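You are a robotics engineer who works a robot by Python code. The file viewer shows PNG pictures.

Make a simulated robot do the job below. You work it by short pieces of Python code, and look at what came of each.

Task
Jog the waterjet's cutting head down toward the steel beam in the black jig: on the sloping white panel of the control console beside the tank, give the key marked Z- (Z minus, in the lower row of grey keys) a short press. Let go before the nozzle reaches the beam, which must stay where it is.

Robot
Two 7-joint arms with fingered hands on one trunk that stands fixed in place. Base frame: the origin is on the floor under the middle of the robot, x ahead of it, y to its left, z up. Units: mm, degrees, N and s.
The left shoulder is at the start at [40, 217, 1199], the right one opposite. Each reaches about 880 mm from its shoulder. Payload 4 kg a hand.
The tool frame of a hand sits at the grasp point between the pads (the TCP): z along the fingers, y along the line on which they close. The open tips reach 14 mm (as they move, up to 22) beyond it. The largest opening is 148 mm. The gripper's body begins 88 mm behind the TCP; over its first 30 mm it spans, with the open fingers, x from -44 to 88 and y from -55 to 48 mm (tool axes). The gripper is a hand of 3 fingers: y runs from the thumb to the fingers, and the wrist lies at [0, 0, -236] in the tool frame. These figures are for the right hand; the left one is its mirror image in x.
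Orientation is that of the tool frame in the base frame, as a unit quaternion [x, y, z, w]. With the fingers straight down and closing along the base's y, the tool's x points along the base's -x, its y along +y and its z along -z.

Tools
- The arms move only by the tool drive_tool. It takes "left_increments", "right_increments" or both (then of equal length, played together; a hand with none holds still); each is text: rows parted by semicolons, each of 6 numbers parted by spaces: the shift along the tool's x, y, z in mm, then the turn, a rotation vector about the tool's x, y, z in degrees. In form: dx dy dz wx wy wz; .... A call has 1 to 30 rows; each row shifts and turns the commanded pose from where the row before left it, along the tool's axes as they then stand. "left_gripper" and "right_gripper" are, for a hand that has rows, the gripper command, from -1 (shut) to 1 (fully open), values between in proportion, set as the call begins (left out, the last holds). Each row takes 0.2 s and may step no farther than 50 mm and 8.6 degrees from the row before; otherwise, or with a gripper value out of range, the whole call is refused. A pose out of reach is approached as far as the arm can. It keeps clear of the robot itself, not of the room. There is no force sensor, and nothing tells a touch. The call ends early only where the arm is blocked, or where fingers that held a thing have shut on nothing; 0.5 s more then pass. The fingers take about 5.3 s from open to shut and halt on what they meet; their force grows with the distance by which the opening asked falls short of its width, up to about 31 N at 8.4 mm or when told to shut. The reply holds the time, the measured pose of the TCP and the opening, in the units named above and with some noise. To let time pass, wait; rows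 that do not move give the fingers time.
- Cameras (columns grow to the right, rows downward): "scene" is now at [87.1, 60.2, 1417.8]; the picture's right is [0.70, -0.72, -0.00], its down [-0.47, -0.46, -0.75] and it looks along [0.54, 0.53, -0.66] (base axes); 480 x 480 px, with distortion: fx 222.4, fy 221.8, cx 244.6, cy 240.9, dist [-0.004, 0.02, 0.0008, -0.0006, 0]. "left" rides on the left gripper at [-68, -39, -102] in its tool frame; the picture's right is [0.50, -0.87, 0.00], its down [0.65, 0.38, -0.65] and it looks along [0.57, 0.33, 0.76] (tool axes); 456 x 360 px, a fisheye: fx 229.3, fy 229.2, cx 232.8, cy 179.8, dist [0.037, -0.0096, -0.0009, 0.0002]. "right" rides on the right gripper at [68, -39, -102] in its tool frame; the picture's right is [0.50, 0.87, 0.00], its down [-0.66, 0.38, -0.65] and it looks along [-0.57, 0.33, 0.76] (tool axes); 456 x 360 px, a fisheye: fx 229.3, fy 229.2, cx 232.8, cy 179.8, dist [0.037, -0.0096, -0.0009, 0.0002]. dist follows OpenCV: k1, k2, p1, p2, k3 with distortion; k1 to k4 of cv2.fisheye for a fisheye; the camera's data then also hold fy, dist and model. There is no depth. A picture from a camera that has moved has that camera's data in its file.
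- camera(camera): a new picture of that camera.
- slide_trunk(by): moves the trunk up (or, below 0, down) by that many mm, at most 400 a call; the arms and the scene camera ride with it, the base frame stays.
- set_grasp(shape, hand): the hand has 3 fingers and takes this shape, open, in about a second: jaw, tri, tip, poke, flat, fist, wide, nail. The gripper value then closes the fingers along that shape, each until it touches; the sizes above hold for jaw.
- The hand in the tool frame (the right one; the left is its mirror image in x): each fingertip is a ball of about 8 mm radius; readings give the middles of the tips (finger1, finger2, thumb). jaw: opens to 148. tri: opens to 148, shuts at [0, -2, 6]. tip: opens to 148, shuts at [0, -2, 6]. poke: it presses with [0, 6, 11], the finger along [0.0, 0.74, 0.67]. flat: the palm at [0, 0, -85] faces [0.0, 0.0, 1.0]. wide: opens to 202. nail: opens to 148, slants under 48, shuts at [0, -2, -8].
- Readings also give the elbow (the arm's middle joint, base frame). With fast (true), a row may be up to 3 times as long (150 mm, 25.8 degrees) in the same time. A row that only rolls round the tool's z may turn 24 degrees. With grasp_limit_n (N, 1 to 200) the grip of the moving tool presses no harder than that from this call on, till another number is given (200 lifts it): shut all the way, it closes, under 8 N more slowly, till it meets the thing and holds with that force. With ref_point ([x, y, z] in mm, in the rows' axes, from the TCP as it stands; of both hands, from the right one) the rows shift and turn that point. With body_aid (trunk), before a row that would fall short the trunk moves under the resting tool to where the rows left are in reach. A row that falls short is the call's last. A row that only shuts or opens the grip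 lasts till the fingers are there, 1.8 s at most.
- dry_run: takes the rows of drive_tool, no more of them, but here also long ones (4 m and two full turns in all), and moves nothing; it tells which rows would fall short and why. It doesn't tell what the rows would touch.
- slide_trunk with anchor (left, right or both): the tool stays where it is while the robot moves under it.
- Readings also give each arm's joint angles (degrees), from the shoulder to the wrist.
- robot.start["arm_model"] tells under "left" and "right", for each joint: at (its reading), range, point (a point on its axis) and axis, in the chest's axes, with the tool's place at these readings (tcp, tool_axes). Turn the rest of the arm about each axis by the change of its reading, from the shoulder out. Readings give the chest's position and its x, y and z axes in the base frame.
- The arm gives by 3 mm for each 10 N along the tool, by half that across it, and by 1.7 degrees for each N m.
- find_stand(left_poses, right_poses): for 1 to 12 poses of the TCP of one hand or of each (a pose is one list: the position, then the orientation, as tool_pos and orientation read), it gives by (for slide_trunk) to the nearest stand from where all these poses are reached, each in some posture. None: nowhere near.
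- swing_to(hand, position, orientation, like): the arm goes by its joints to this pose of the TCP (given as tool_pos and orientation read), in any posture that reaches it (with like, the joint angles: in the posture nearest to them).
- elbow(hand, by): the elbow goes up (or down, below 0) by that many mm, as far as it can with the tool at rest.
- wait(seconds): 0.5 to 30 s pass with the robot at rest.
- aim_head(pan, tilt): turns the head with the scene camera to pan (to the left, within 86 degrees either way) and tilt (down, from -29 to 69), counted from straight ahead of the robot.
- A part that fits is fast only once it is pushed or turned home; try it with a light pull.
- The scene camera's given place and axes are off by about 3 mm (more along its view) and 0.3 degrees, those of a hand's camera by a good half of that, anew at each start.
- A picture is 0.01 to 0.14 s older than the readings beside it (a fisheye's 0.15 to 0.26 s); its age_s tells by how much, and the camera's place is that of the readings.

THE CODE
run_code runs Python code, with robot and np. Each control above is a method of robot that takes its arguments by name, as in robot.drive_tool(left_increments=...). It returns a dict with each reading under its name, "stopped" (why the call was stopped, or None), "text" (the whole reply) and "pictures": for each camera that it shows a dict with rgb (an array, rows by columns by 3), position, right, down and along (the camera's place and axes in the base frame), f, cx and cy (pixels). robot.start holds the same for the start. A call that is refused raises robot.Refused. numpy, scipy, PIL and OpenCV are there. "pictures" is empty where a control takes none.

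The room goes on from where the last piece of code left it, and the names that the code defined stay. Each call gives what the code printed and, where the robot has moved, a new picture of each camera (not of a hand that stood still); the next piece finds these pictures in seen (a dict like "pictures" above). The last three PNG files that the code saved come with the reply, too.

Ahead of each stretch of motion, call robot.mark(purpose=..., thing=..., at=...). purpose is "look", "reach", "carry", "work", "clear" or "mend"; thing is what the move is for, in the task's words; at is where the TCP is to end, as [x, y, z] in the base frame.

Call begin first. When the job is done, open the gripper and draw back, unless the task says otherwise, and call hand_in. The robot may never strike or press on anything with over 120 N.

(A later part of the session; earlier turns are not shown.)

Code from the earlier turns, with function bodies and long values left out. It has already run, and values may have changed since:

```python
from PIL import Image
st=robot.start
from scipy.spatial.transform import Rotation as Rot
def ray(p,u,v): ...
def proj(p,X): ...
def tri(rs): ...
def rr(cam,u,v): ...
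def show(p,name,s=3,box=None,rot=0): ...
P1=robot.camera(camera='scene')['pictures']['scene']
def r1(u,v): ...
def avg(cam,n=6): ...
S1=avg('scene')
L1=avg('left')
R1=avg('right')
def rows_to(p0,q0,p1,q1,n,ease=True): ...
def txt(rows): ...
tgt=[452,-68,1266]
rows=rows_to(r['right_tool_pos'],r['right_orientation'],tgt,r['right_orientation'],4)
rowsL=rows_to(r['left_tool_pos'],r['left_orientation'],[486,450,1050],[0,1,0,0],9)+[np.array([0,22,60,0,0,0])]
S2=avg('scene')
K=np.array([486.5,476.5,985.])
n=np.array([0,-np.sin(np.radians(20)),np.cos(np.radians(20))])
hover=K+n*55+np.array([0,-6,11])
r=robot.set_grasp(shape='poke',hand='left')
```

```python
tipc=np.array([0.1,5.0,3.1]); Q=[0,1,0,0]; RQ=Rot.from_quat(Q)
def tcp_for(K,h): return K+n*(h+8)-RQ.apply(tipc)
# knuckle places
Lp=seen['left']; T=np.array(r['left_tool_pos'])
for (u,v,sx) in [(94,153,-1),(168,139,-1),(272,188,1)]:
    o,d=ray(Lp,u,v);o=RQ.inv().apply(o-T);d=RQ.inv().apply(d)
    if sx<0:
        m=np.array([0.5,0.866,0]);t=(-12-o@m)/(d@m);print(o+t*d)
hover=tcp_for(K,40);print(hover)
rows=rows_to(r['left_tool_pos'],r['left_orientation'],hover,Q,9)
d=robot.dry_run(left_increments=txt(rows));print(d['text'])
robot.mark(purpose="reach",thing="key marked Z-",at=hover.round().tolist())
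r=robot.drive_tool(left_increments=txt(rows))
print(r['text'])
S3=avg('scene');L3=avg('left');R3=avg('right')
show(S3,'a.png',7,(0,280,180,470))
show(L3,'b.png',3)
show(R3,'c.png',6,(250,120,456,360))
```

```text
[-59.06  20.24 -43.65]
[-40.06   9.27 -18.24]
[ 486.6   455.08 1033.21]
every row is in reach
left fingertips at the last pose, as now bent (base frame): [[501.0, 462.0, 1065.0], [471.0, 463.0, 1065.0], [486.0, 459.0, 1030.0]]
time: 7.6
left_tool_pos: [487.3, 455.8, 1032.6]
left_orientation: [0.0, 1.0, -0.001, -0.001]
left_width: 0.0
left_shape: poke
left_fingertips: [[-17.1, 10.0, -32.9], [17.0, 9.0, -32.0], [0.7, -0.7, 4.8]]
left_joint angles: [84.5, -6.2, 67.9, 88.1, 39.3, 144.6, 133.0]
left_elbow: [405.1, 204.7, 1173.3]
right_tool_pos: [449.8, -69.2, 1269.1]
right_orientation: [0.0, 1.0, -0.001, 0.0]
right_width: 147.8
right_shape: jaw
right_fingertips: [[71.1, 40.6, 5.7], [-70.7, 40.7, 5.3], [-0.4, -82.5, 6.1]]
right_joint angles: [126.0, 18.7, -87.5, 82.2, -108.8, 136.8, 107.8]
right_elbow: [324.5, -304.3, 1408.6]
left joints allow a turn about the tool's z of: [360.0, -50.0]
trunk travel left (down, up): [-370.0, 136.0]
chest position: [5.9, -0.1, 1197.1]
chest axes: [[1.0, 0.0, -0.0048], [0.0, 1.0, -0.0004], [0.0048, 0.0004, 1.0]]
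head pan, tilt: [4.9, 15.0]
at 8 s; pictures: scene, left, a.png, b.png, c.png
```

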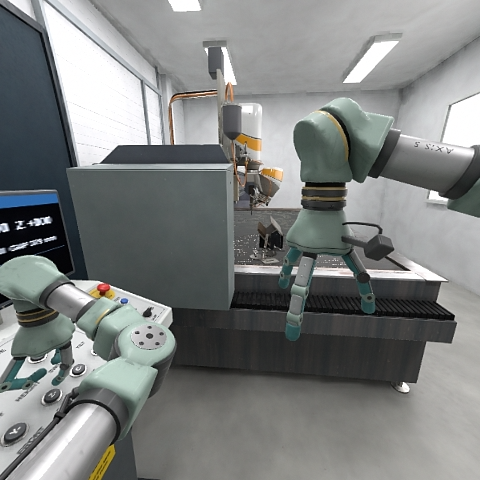

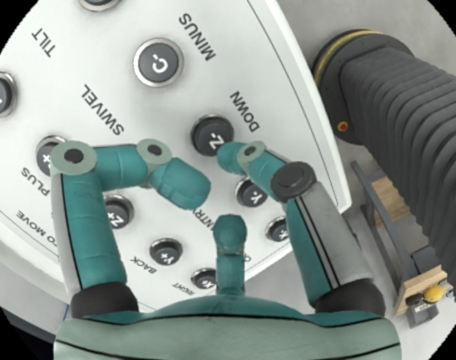

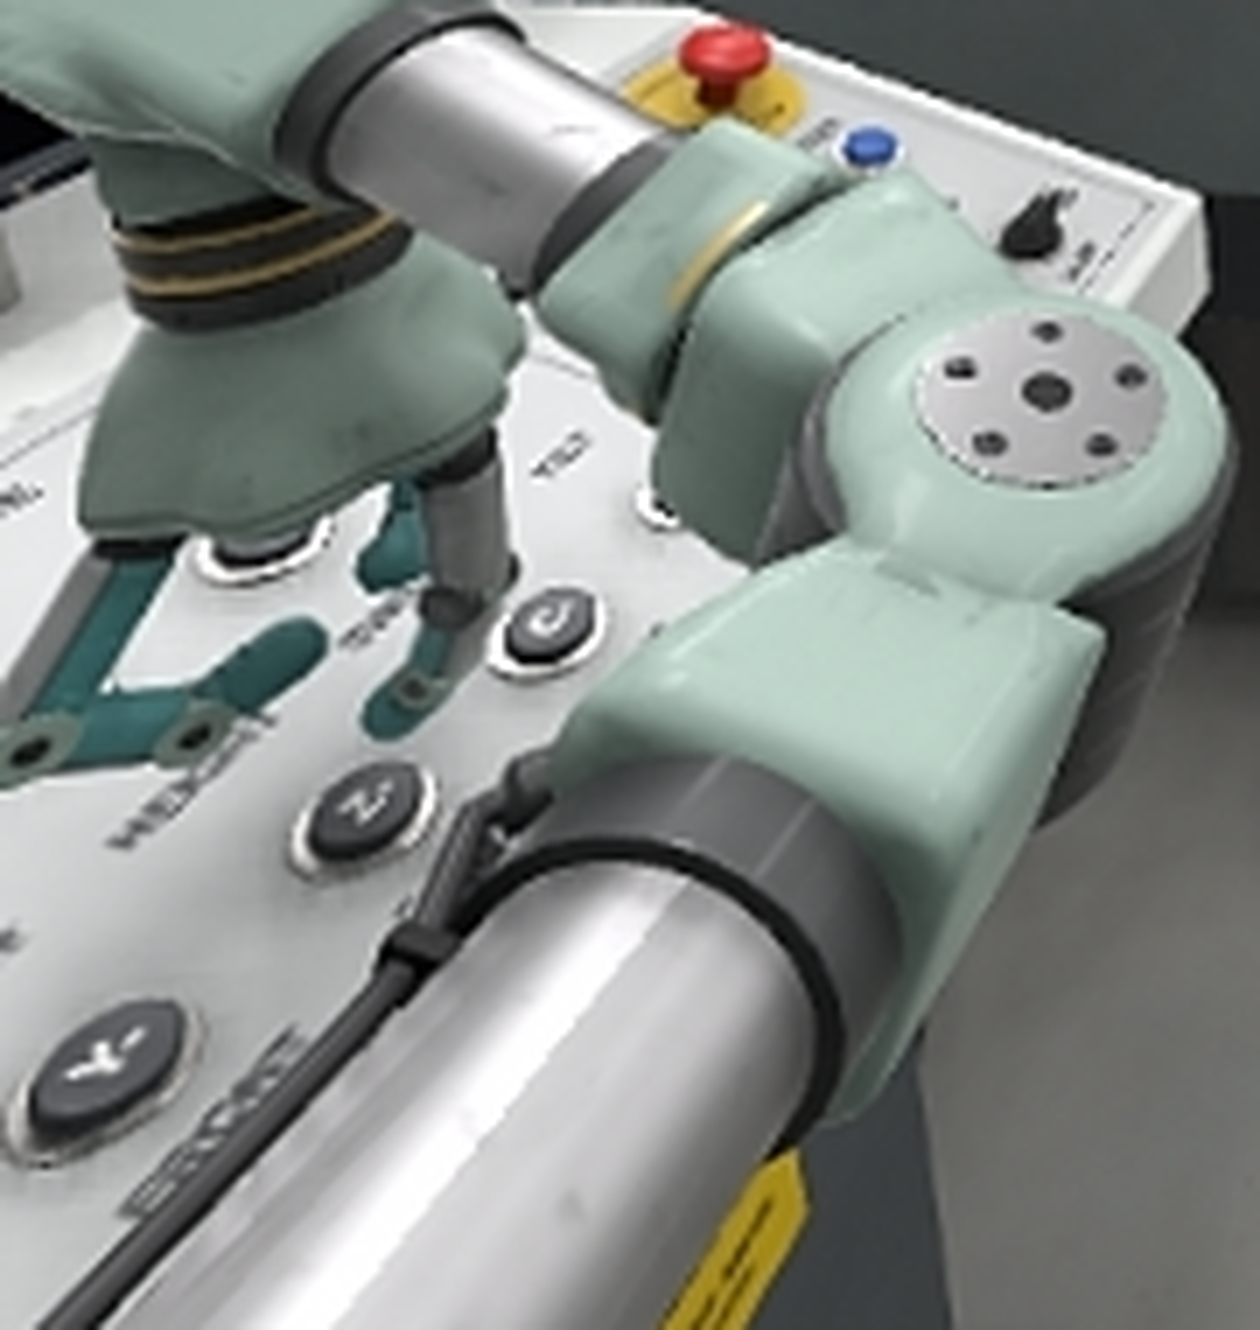

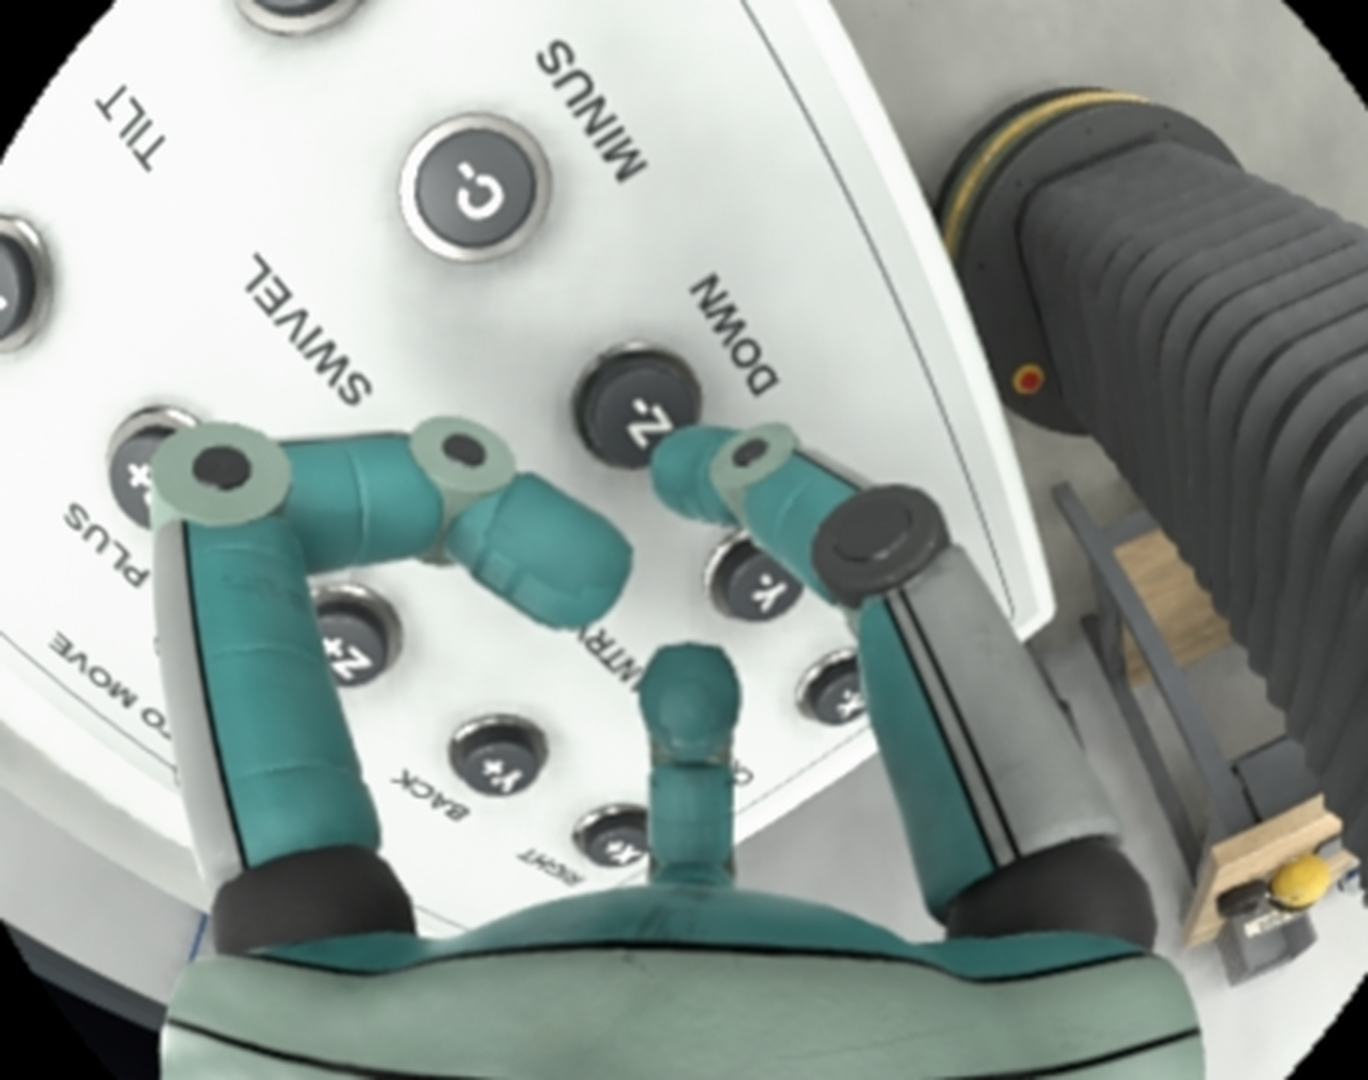

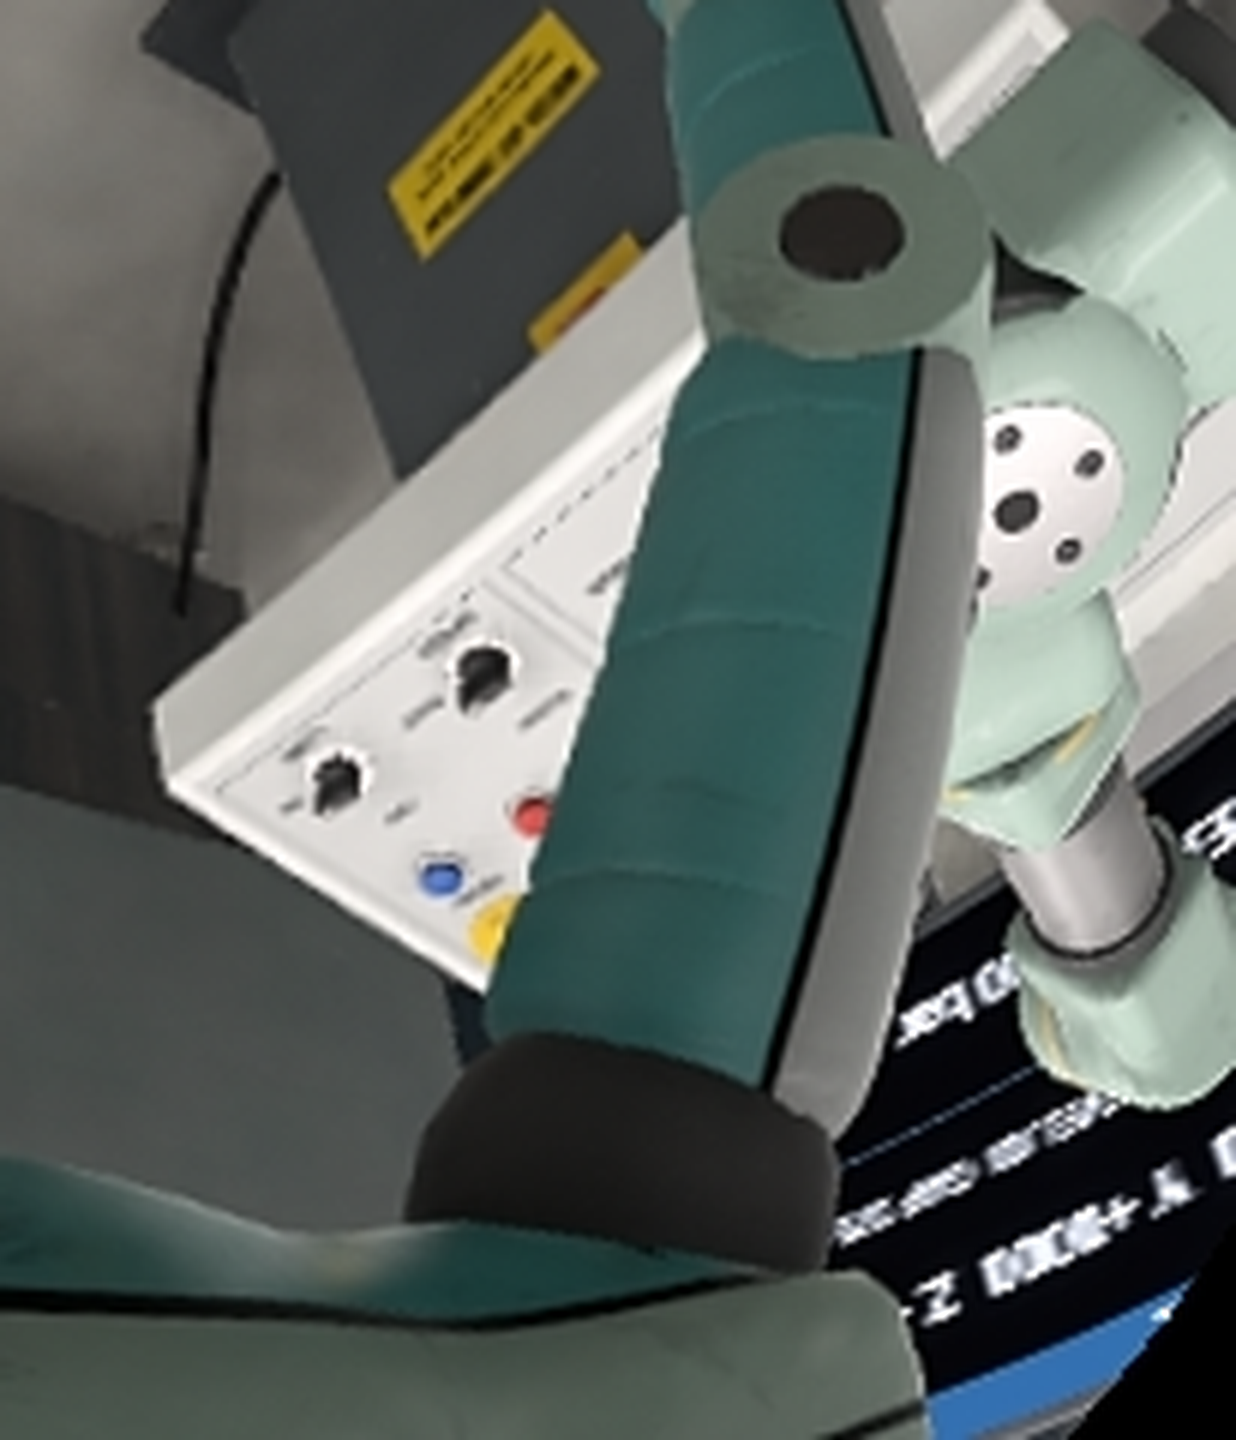

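```python
c=robot.camera(camera='left');print(c['text'])
def rc(p,u,v,s,x0=0,y0=0): return ray(p,(u+.5)/s-.5+x0,(v+.5)/s-.5+y0)
obs={'Z-':((816,212),(644,415),(372,803)),'Y-':((958,420),(762,588),(113,1060)),'Z+':((479,452),(343,650),None),'Y+':((634,650),(497,768),None),'C-':((670,8),(476,187),(556,620))}
pts={}
for k,(a,b,s) in obs.items():
    rs=[rc(L1,*a,7,70,0),rc(L3,*b,3)]
    pts[k]=tri(rs)[0]
    print(k,tri(rs), tri(rs+[rc(S1,*s,7,0,280)]) if s else '', tri([rs[1],rc(S3,*s,7,0,280)]) if s else '')
T=np.array(r['left_tool_pos']);Rl=Rot.from_quat(r['left_orientation'])
tip=T+Rl.apply(r['left_fingertips'][2]);print('tip',tip,(proj(L3,tip)+.5)*3,(proj(S3,tip)+.5-[0,280])*7)
print('tip seen',tri([rc(L3,692,470,3),rc(S3,386,718,7,0,280)]))
print(L3['position'],L1['position'])
show(S3,'a.png',12,(0,185,80,285))
show(L3,'b.png',10,(170,95,270,190))
```

```text
taken
Z- (array([486.89, 474.59, 982.58]), array([1.3, 1.3])) (array([487.17, 474.44, 986.24]), array([0.68, 2.44, 1.83])) (array([487.23, 473.55, 986.16]), array([1.64, 1.64]))
Y- (array([419.81, 474.14, 986.45]), array([0.53, 0.53])) (array([418.59, 475.18, 985.61]), array([1.27, 1.17, 1.97])) (array([417.89, 475.  , 985.28]), array([0.96, 0.96]))
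Z+ (array([ 486.54,  573.73, 1020.72]), array([0.32, 0.32]))  
Y+ (array([ 419.65,  572.88, 1021.87]), array([0.06, 0.06]))  
C- (array([556.5 , 477.95, 971.87]), array([0.66, 0.66])) (array([555.06, 474.03, 987.35]), array([1.79, 2.49, 1.02])) (array([555.52, 472.57, 987.67]), array([1.17, 1.17]))
tip [ 486.59  455.09 1027.8 ] [[708.45 493.12]] [[407.78 702.22]]
tip seen (array([ 486.72,  460.2 , 1020.74]), array([2.67, 2.67]))
[ 556.7  416.6 1134.4] [ 469.7  390.6 1421.8]
at 8 s; pictures: a.png, b.png
```

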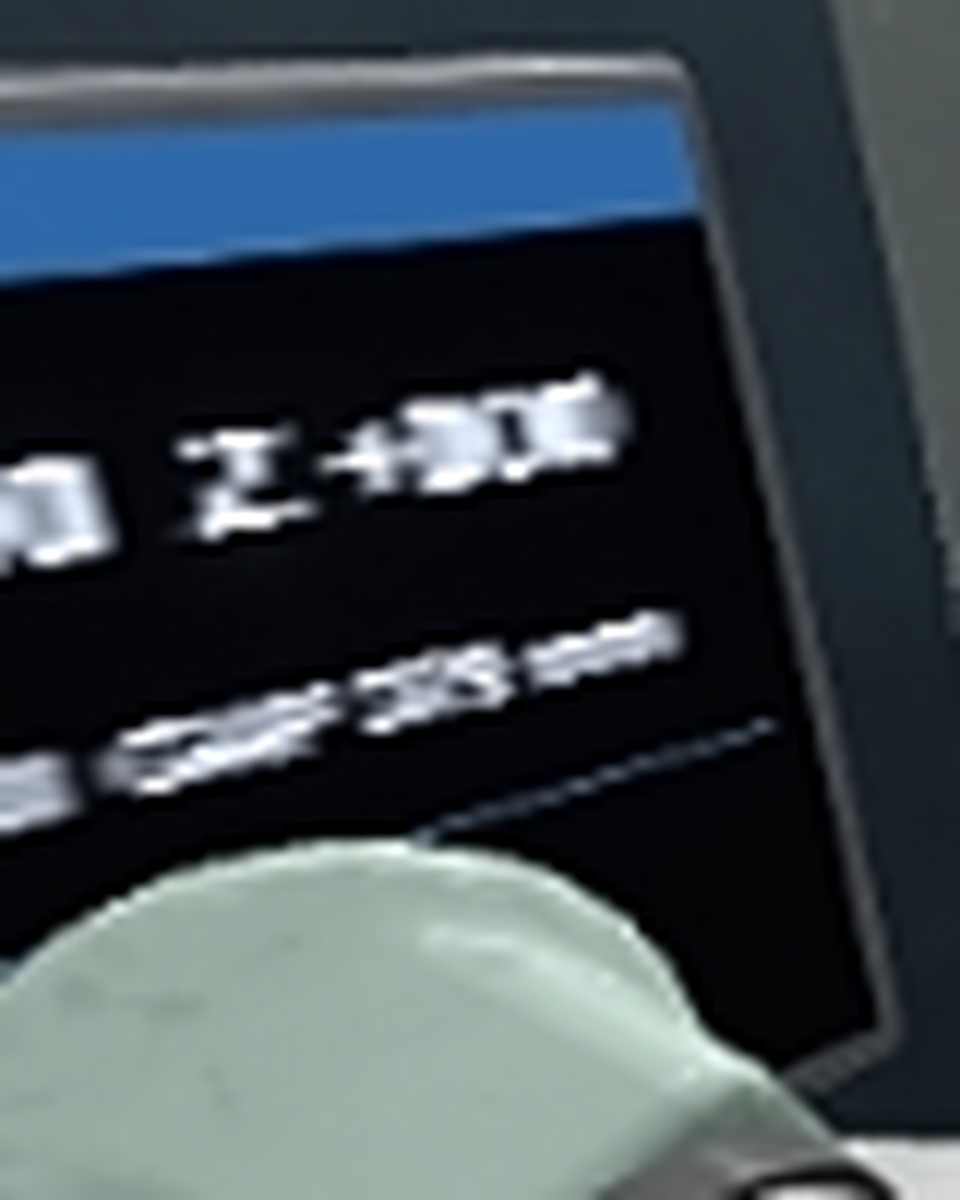

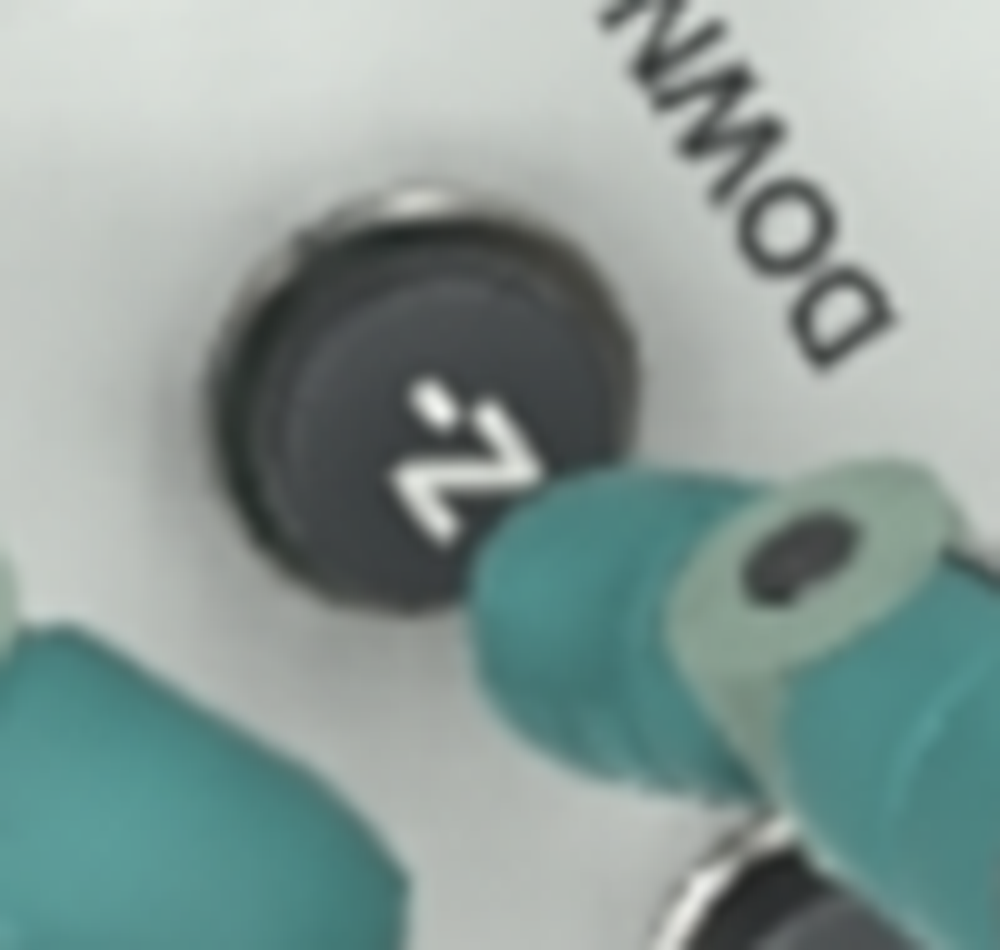

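```python
from PIL import ImageDraw
def overlay(p,balls,name,s,box):
    im=Image.fromarray(p['rgb']).crop(box);im=im.resize((im.width*s,im.height*s),Image.LANCZOS);D=ImageDraw.Draw(im)
    for C,rad,nn in balls:
        d=C-p['position'] if nn is None else nn;d=d/np.linalg.norm(d);a=np.cross(d,[1,0.1,0]);a/=np.linalg.norm(a);b=np.cross(d,a)
        th=np.linspace(0,2*np.pi,40);X=C+rad*(np.outer(np.cos(th),a)+np.outer(np.sin(th),b))
        uv=(proj(p,X)+.5-box[:2])*s;D.line([tuple(x) for x in uv],fill=(255,0,0),width=2)
    im.save(name)
print({k:v for k,v in c.items() if k!='pictures'})
K=np.array([487.,474.5,985.5])
B0=[(np.array(st['left_tool_pos'])+Rot.from_quat(st['left_orientation']).apply(t),8,None) for t in st['left_fingertips']]
B3=[(T+Rl.apply(t),8,None) for t in r['left_fingertips']]+[(K,12,n),(K+[68,0,0],12,n),(K-[68,0,0],12,n)]
overlay(L1,B0+B3[3:],'a.png',4,(40,0,420,280))
overlay(L3,B3,'b.png',6,(110,20,310,260))
overlay(S3,B3,'c.png',12,(0,350,100,450))
```

```text
{'stopped': None, 'text': 'taken', 'taken': ''}
at 8 s; pictures: a.png, b.png, c.png
```

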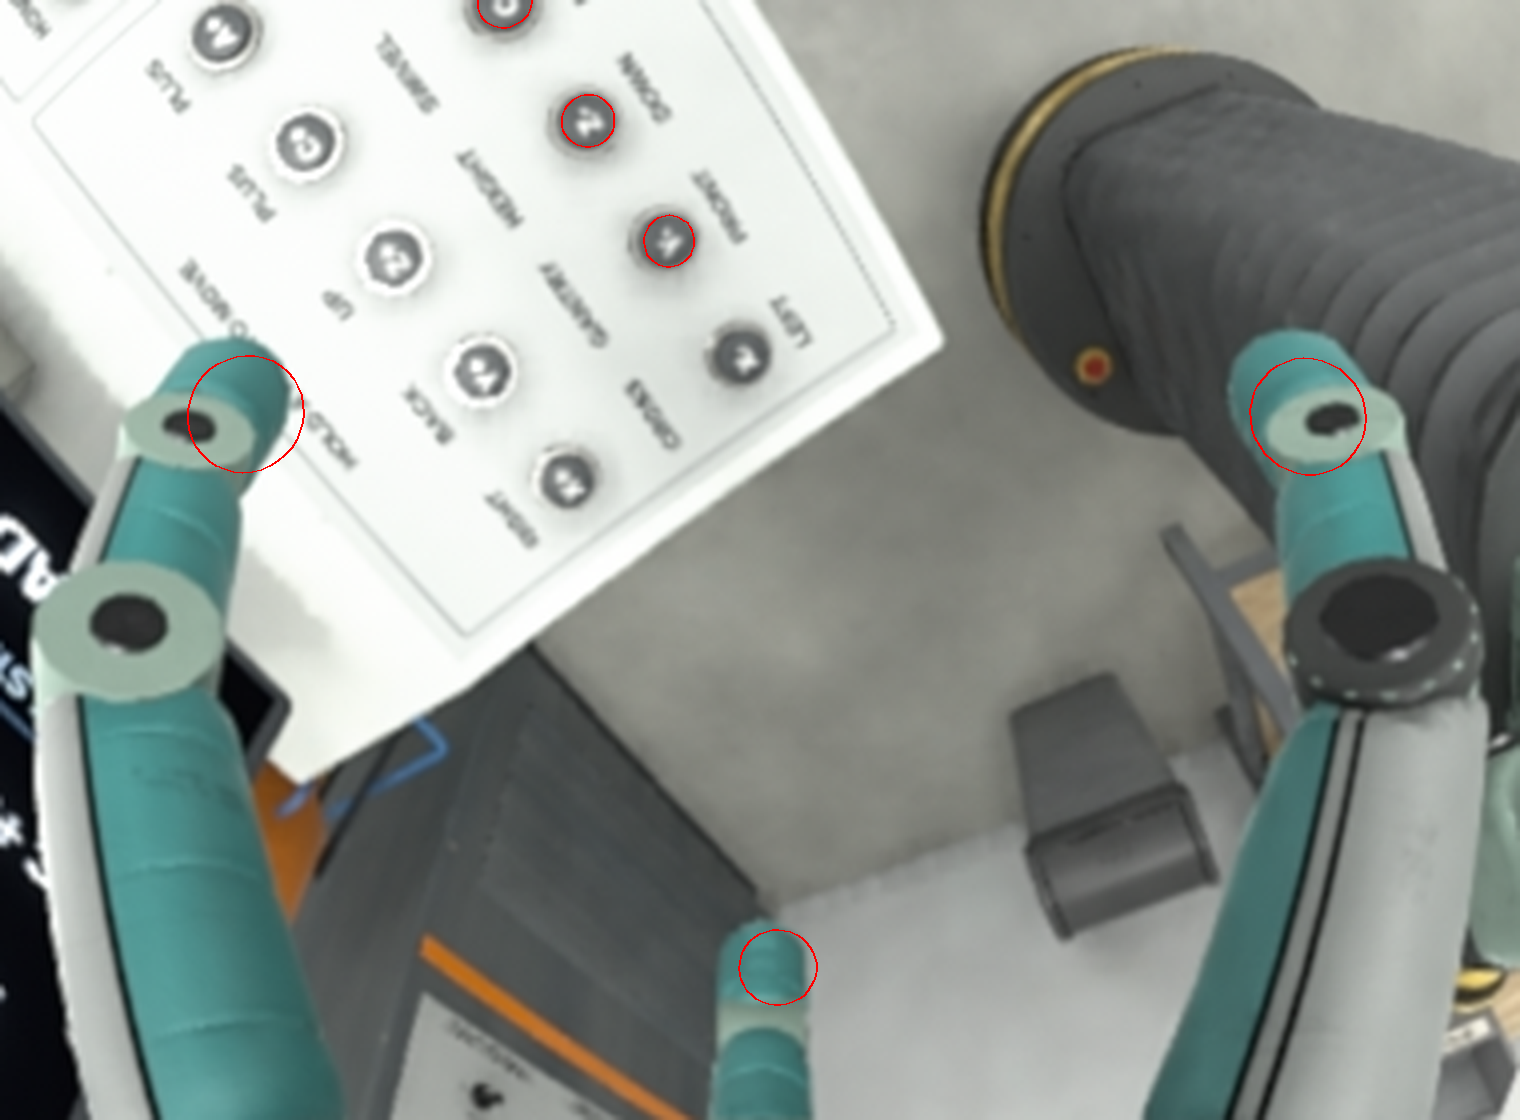

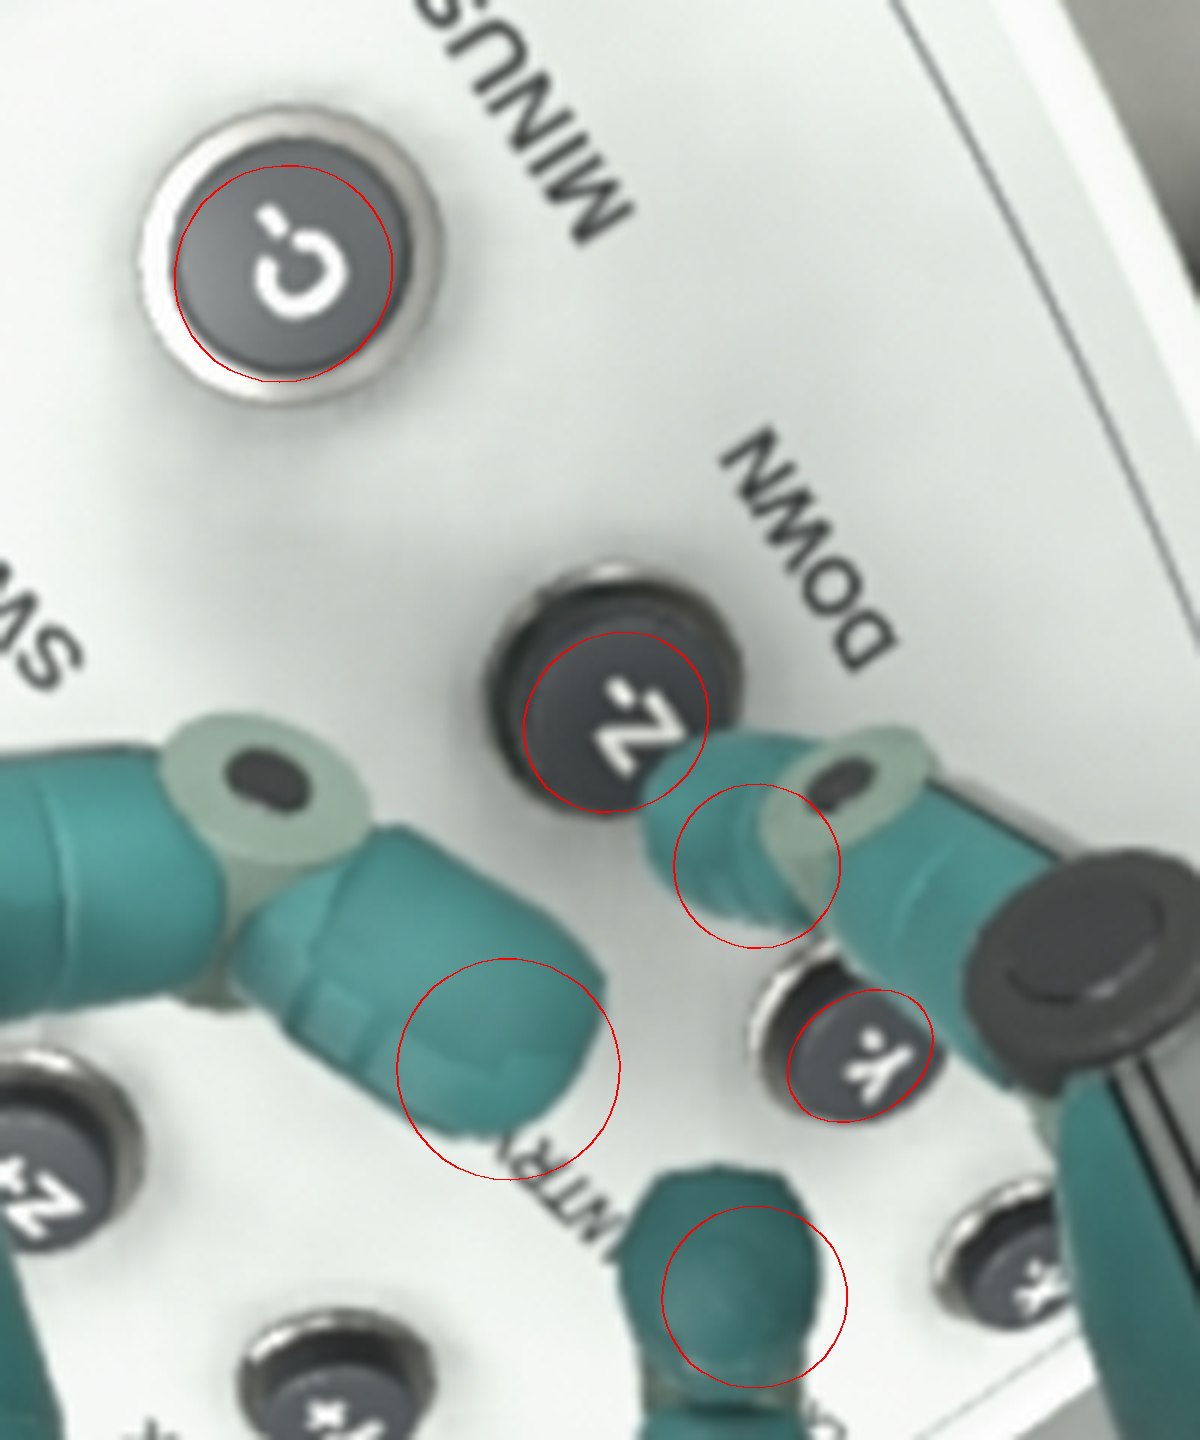

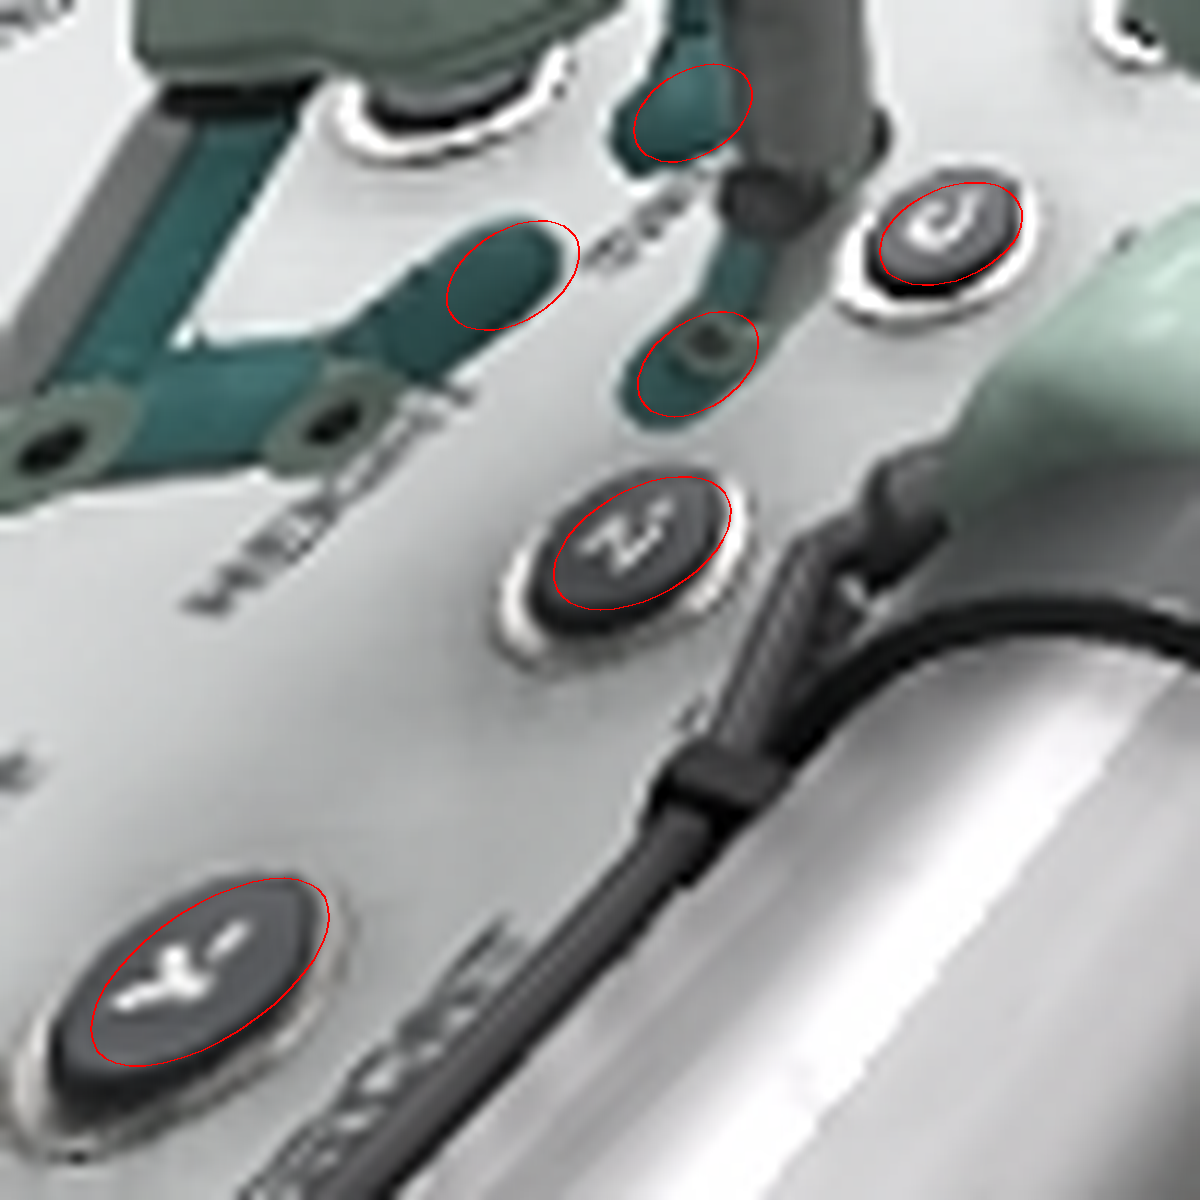

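```python
K=np.array([486.,474.,986.]);tipc=np.array(r['left_fingertips'][2])
hs=[22,8,0,-6,-6,-6,8,30]
pos=hover.copy()+ (np.array(r['left_tool_pos'])-hover)*0.6
rows=[]
for h in hs:
    p=tcp_for(K,h);rows.append(np.r_[RQ.inv().apply(p-pos),0,0,0]);pos=p
print(txt(rows));print(robot.dry_run(left_increments=txt(rows))['text'])
robot.mark(purpose="work",thing="key marked Z-",at=tcp_for(K,-6).round().tolist())
r=robot.drive_tool(left_increments=txt(rows))
print(r['text'])
S4=avg('scene');L4=avg('left')
def pair(A,B,box,s,name):
    ims=[Image.fromarray(p['rgb']).crop(box) for p in (A,B)]
    Image.fromarray(np.hstack([np.array(i.resize((i.width*s,i.height*s),Image.LANCZOS)) for i in ims])).save(name)
pair(S3,S4,(220,140,300,275),8,'a.png');pair(S3,S4,(0,185,80,285),8,'b.png');pair(L3,L4,(170,95,270,190),6,'c.png')
```

```text
0.320 8.926 13.851 0.000 0.000 0.000; 0.000 4.788 13.156 0.000 0.000 0.000; 0.000 2.736 7.518 0.000 0.000 0.000; 0.000 2.052 5.638 0.000 0.000 0.000; 0.000 0.000 0.000 0.000 0.000 0.000; 0.000 0.000 0.000 0.000 0.000 0.000; 0.000 -4.788 -13.156 0.000 0.000 0.000; 0.000 -7.524 -20.673 0.000 0.000 0.000
every row is in reach
left fingertips at the last pose, as now bent (base frame): [[503.0, 471.0, 1060.0], [469.0, 470.0, 1059.0], [486.0, 461.0, 1021.0]]
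time: 10.6
left_tool_pos: [486.4, 460.6, 1028.4]
left_orientation: [0.0, 1.0, 0.0, -0.001]
left_width: 0.0
left_shape: poke
left_fingertips: [[-17.1, 10.0, -32.9], [17.0, 9.0, -32.0], [0.7, -0.7, 4.8]]
left_joint angles: [83.6, -5.4, 67.5, 87.9, 39.8, 145.3, 132.3]
left_elbow: [407.3, 211.3, 1168.3]
right_tool_pos: [449.8, -68.9, 1269.3]
right_orientation: [0.0, 1.0, -0.001, 0.0]
right_width: 147.8
right_shape: jaw
right_fingertips: [[71.1, 40.6, 5.7], [-70.7, 40.7, 5.3], [-0.4, -82.5, 6.1]]
right_joint angles: [126.0, 18.6, -87.5, 82.1, -108.7, 136.8, 107.7]
right_elbow: [325.7, -301.7, 1411.0]
left joints allow a turn about the tool's z of: [360.0, -50.0]
trunk travel left (down, up): [-370.0, 136.0]
chest position: [6.0, 0.0, 1197.1]
chest axes: [[1.0, 0.0, -0.0048], [0.0, 1.0, -0.0005], [0.0048, 0.0005, 1.0]]
head pan, tilt: [4.9, 15.0]
at 11 s; pictures: scene, left, a.png, b.png, c.png
```

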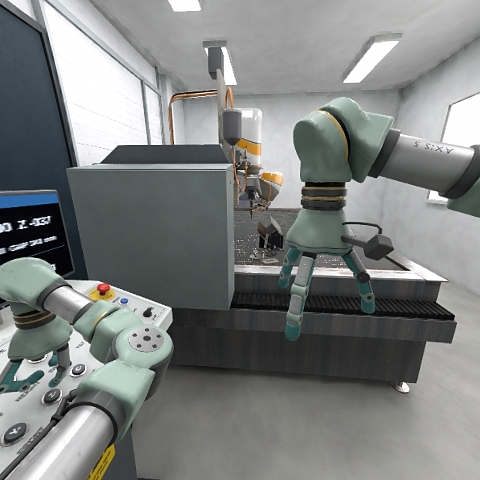

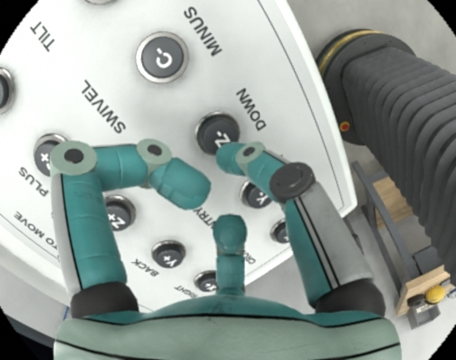

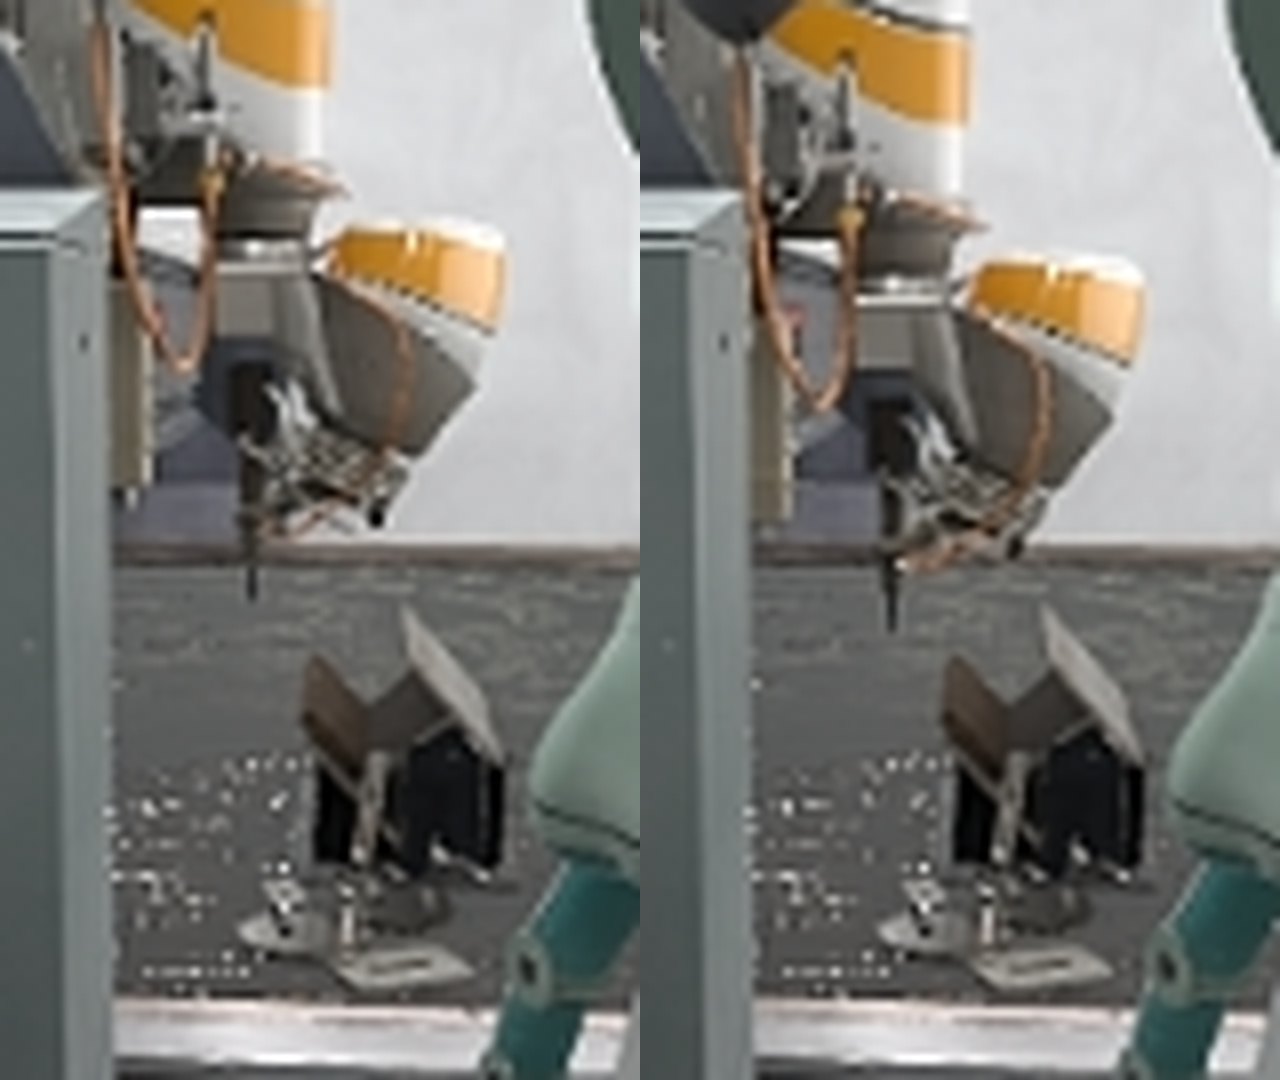

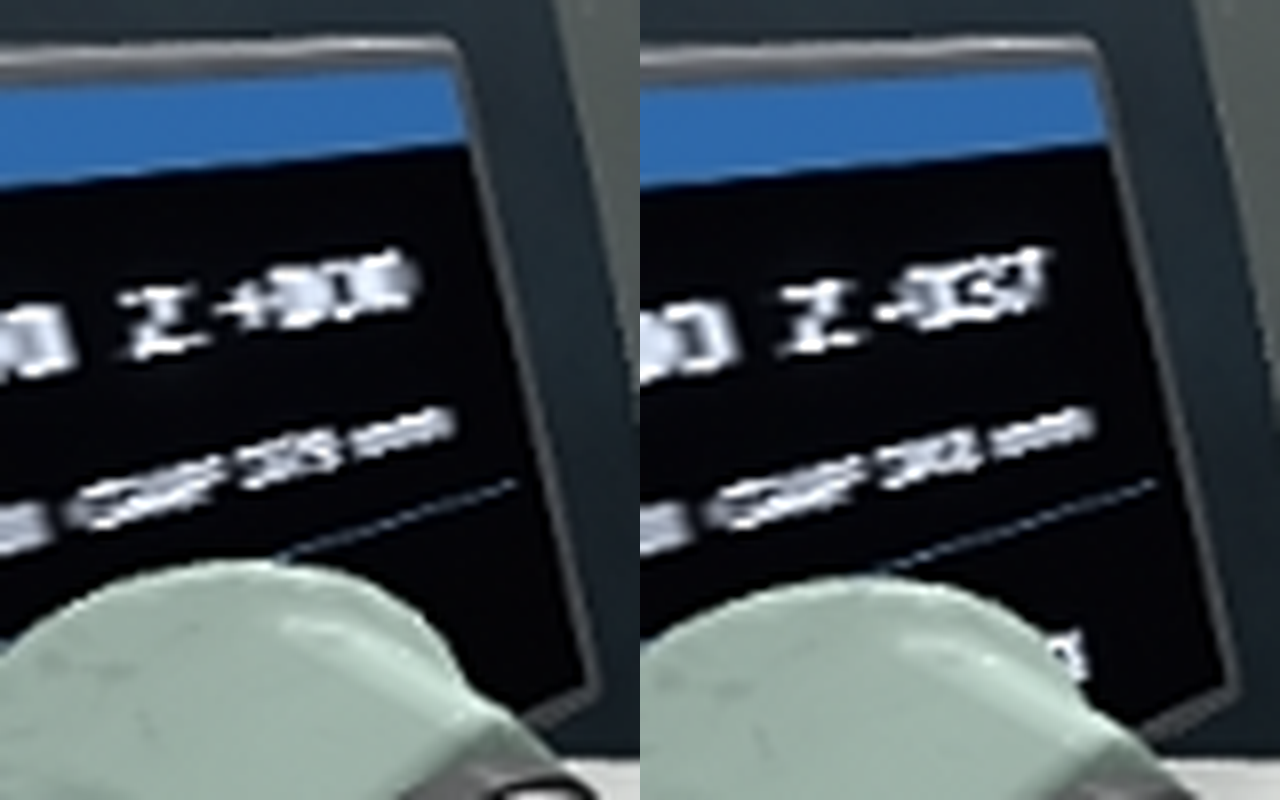

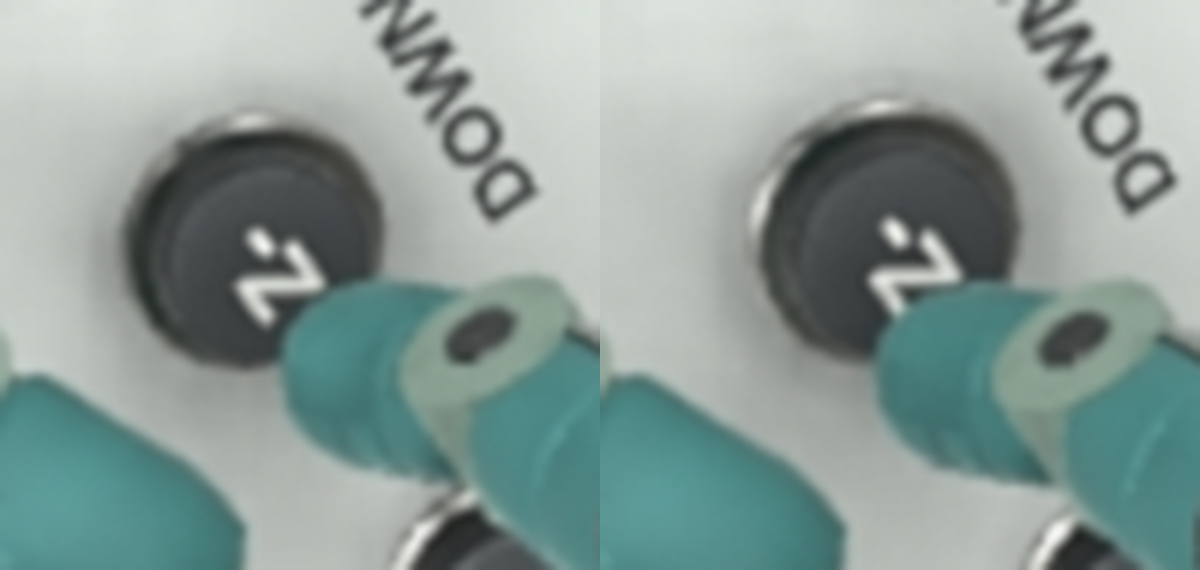

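```python
end=pos+n*130
rows=rows_to(pos,Q,end,Q,4)
print(robot.dry_run(left_increments=txt(rows))['text'])
robot.mark(purpose="clear",thing="key marked Z-",at=end.round().tolist())
r=robot.drive_tool(left_increments=txt(rows))
r=robot.set_grasp(shape='jaw',hand='left')
print(r['text'])
S5=avg('scene');L5=avg('left');R5=avg('right')
pair(S4,S5,(220,140,300,275),8,'a.png');show(L5,'b.png',3,rot=180)
pair(R3,R5,(350,200,456,360),6,'c.png');Image.open('c.png').rotate(180).save('c.png')
```

```text
every row is in reach
left fingertips at the last pose, as now bent (base frame): [[502.0, 426.0, 1182.0], [468.0, 425.0, 1182.0], [485.0, 416.0, 1144.0]]
time: 13.2
left_tool_pos: [485.3, 416.6, 1149.2]
left_orientation: [0.0, 1.0, 0.0, -0.001]
left_width: 146.3
left_shape: jaw
left_fingertips: [[-68.9, 40.5, 6.3], [69.2, 39.5, 7.4], [-0.3, -80.3, 7.3]]
left_joint angles: [101.4, -11.3, 71.0, 84.8, 21.6, 146.1, 134.1]
left_elbow: [396.6, 173.1, 1279.6]
right_tool_pos: [449.9, -69.1, 1269.3]
right_orientation: [0.0, 1.0, -0.001, 0.0]
right_width: 147.8
right_shape: jaw
right_fingertips: [[71.1, 40.6, 5.7], [-70.7, 40.7, 5.3], [-0.4, -82.5, 6.1]]
right_joint angles: [126.2, 18.6, -87.6, 82.0, -108.7, 136.9, 107.5]
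right_elbow: [327.4, -306.0, 1407.8]
trunk travel left (down, up): [-370.0, 136.0]
chest position: [4.8, 1.8, 1196.2]
chest axes: [[1.0, 0.0, -0.0049], [0.0, 1.0, -0.0003], [0.0049, 0.0003, 1.0]]
head pan, tilt: [4.9, 15.0]
at 13 s; pictures: scene, left, a.png, b.png, c.png
```

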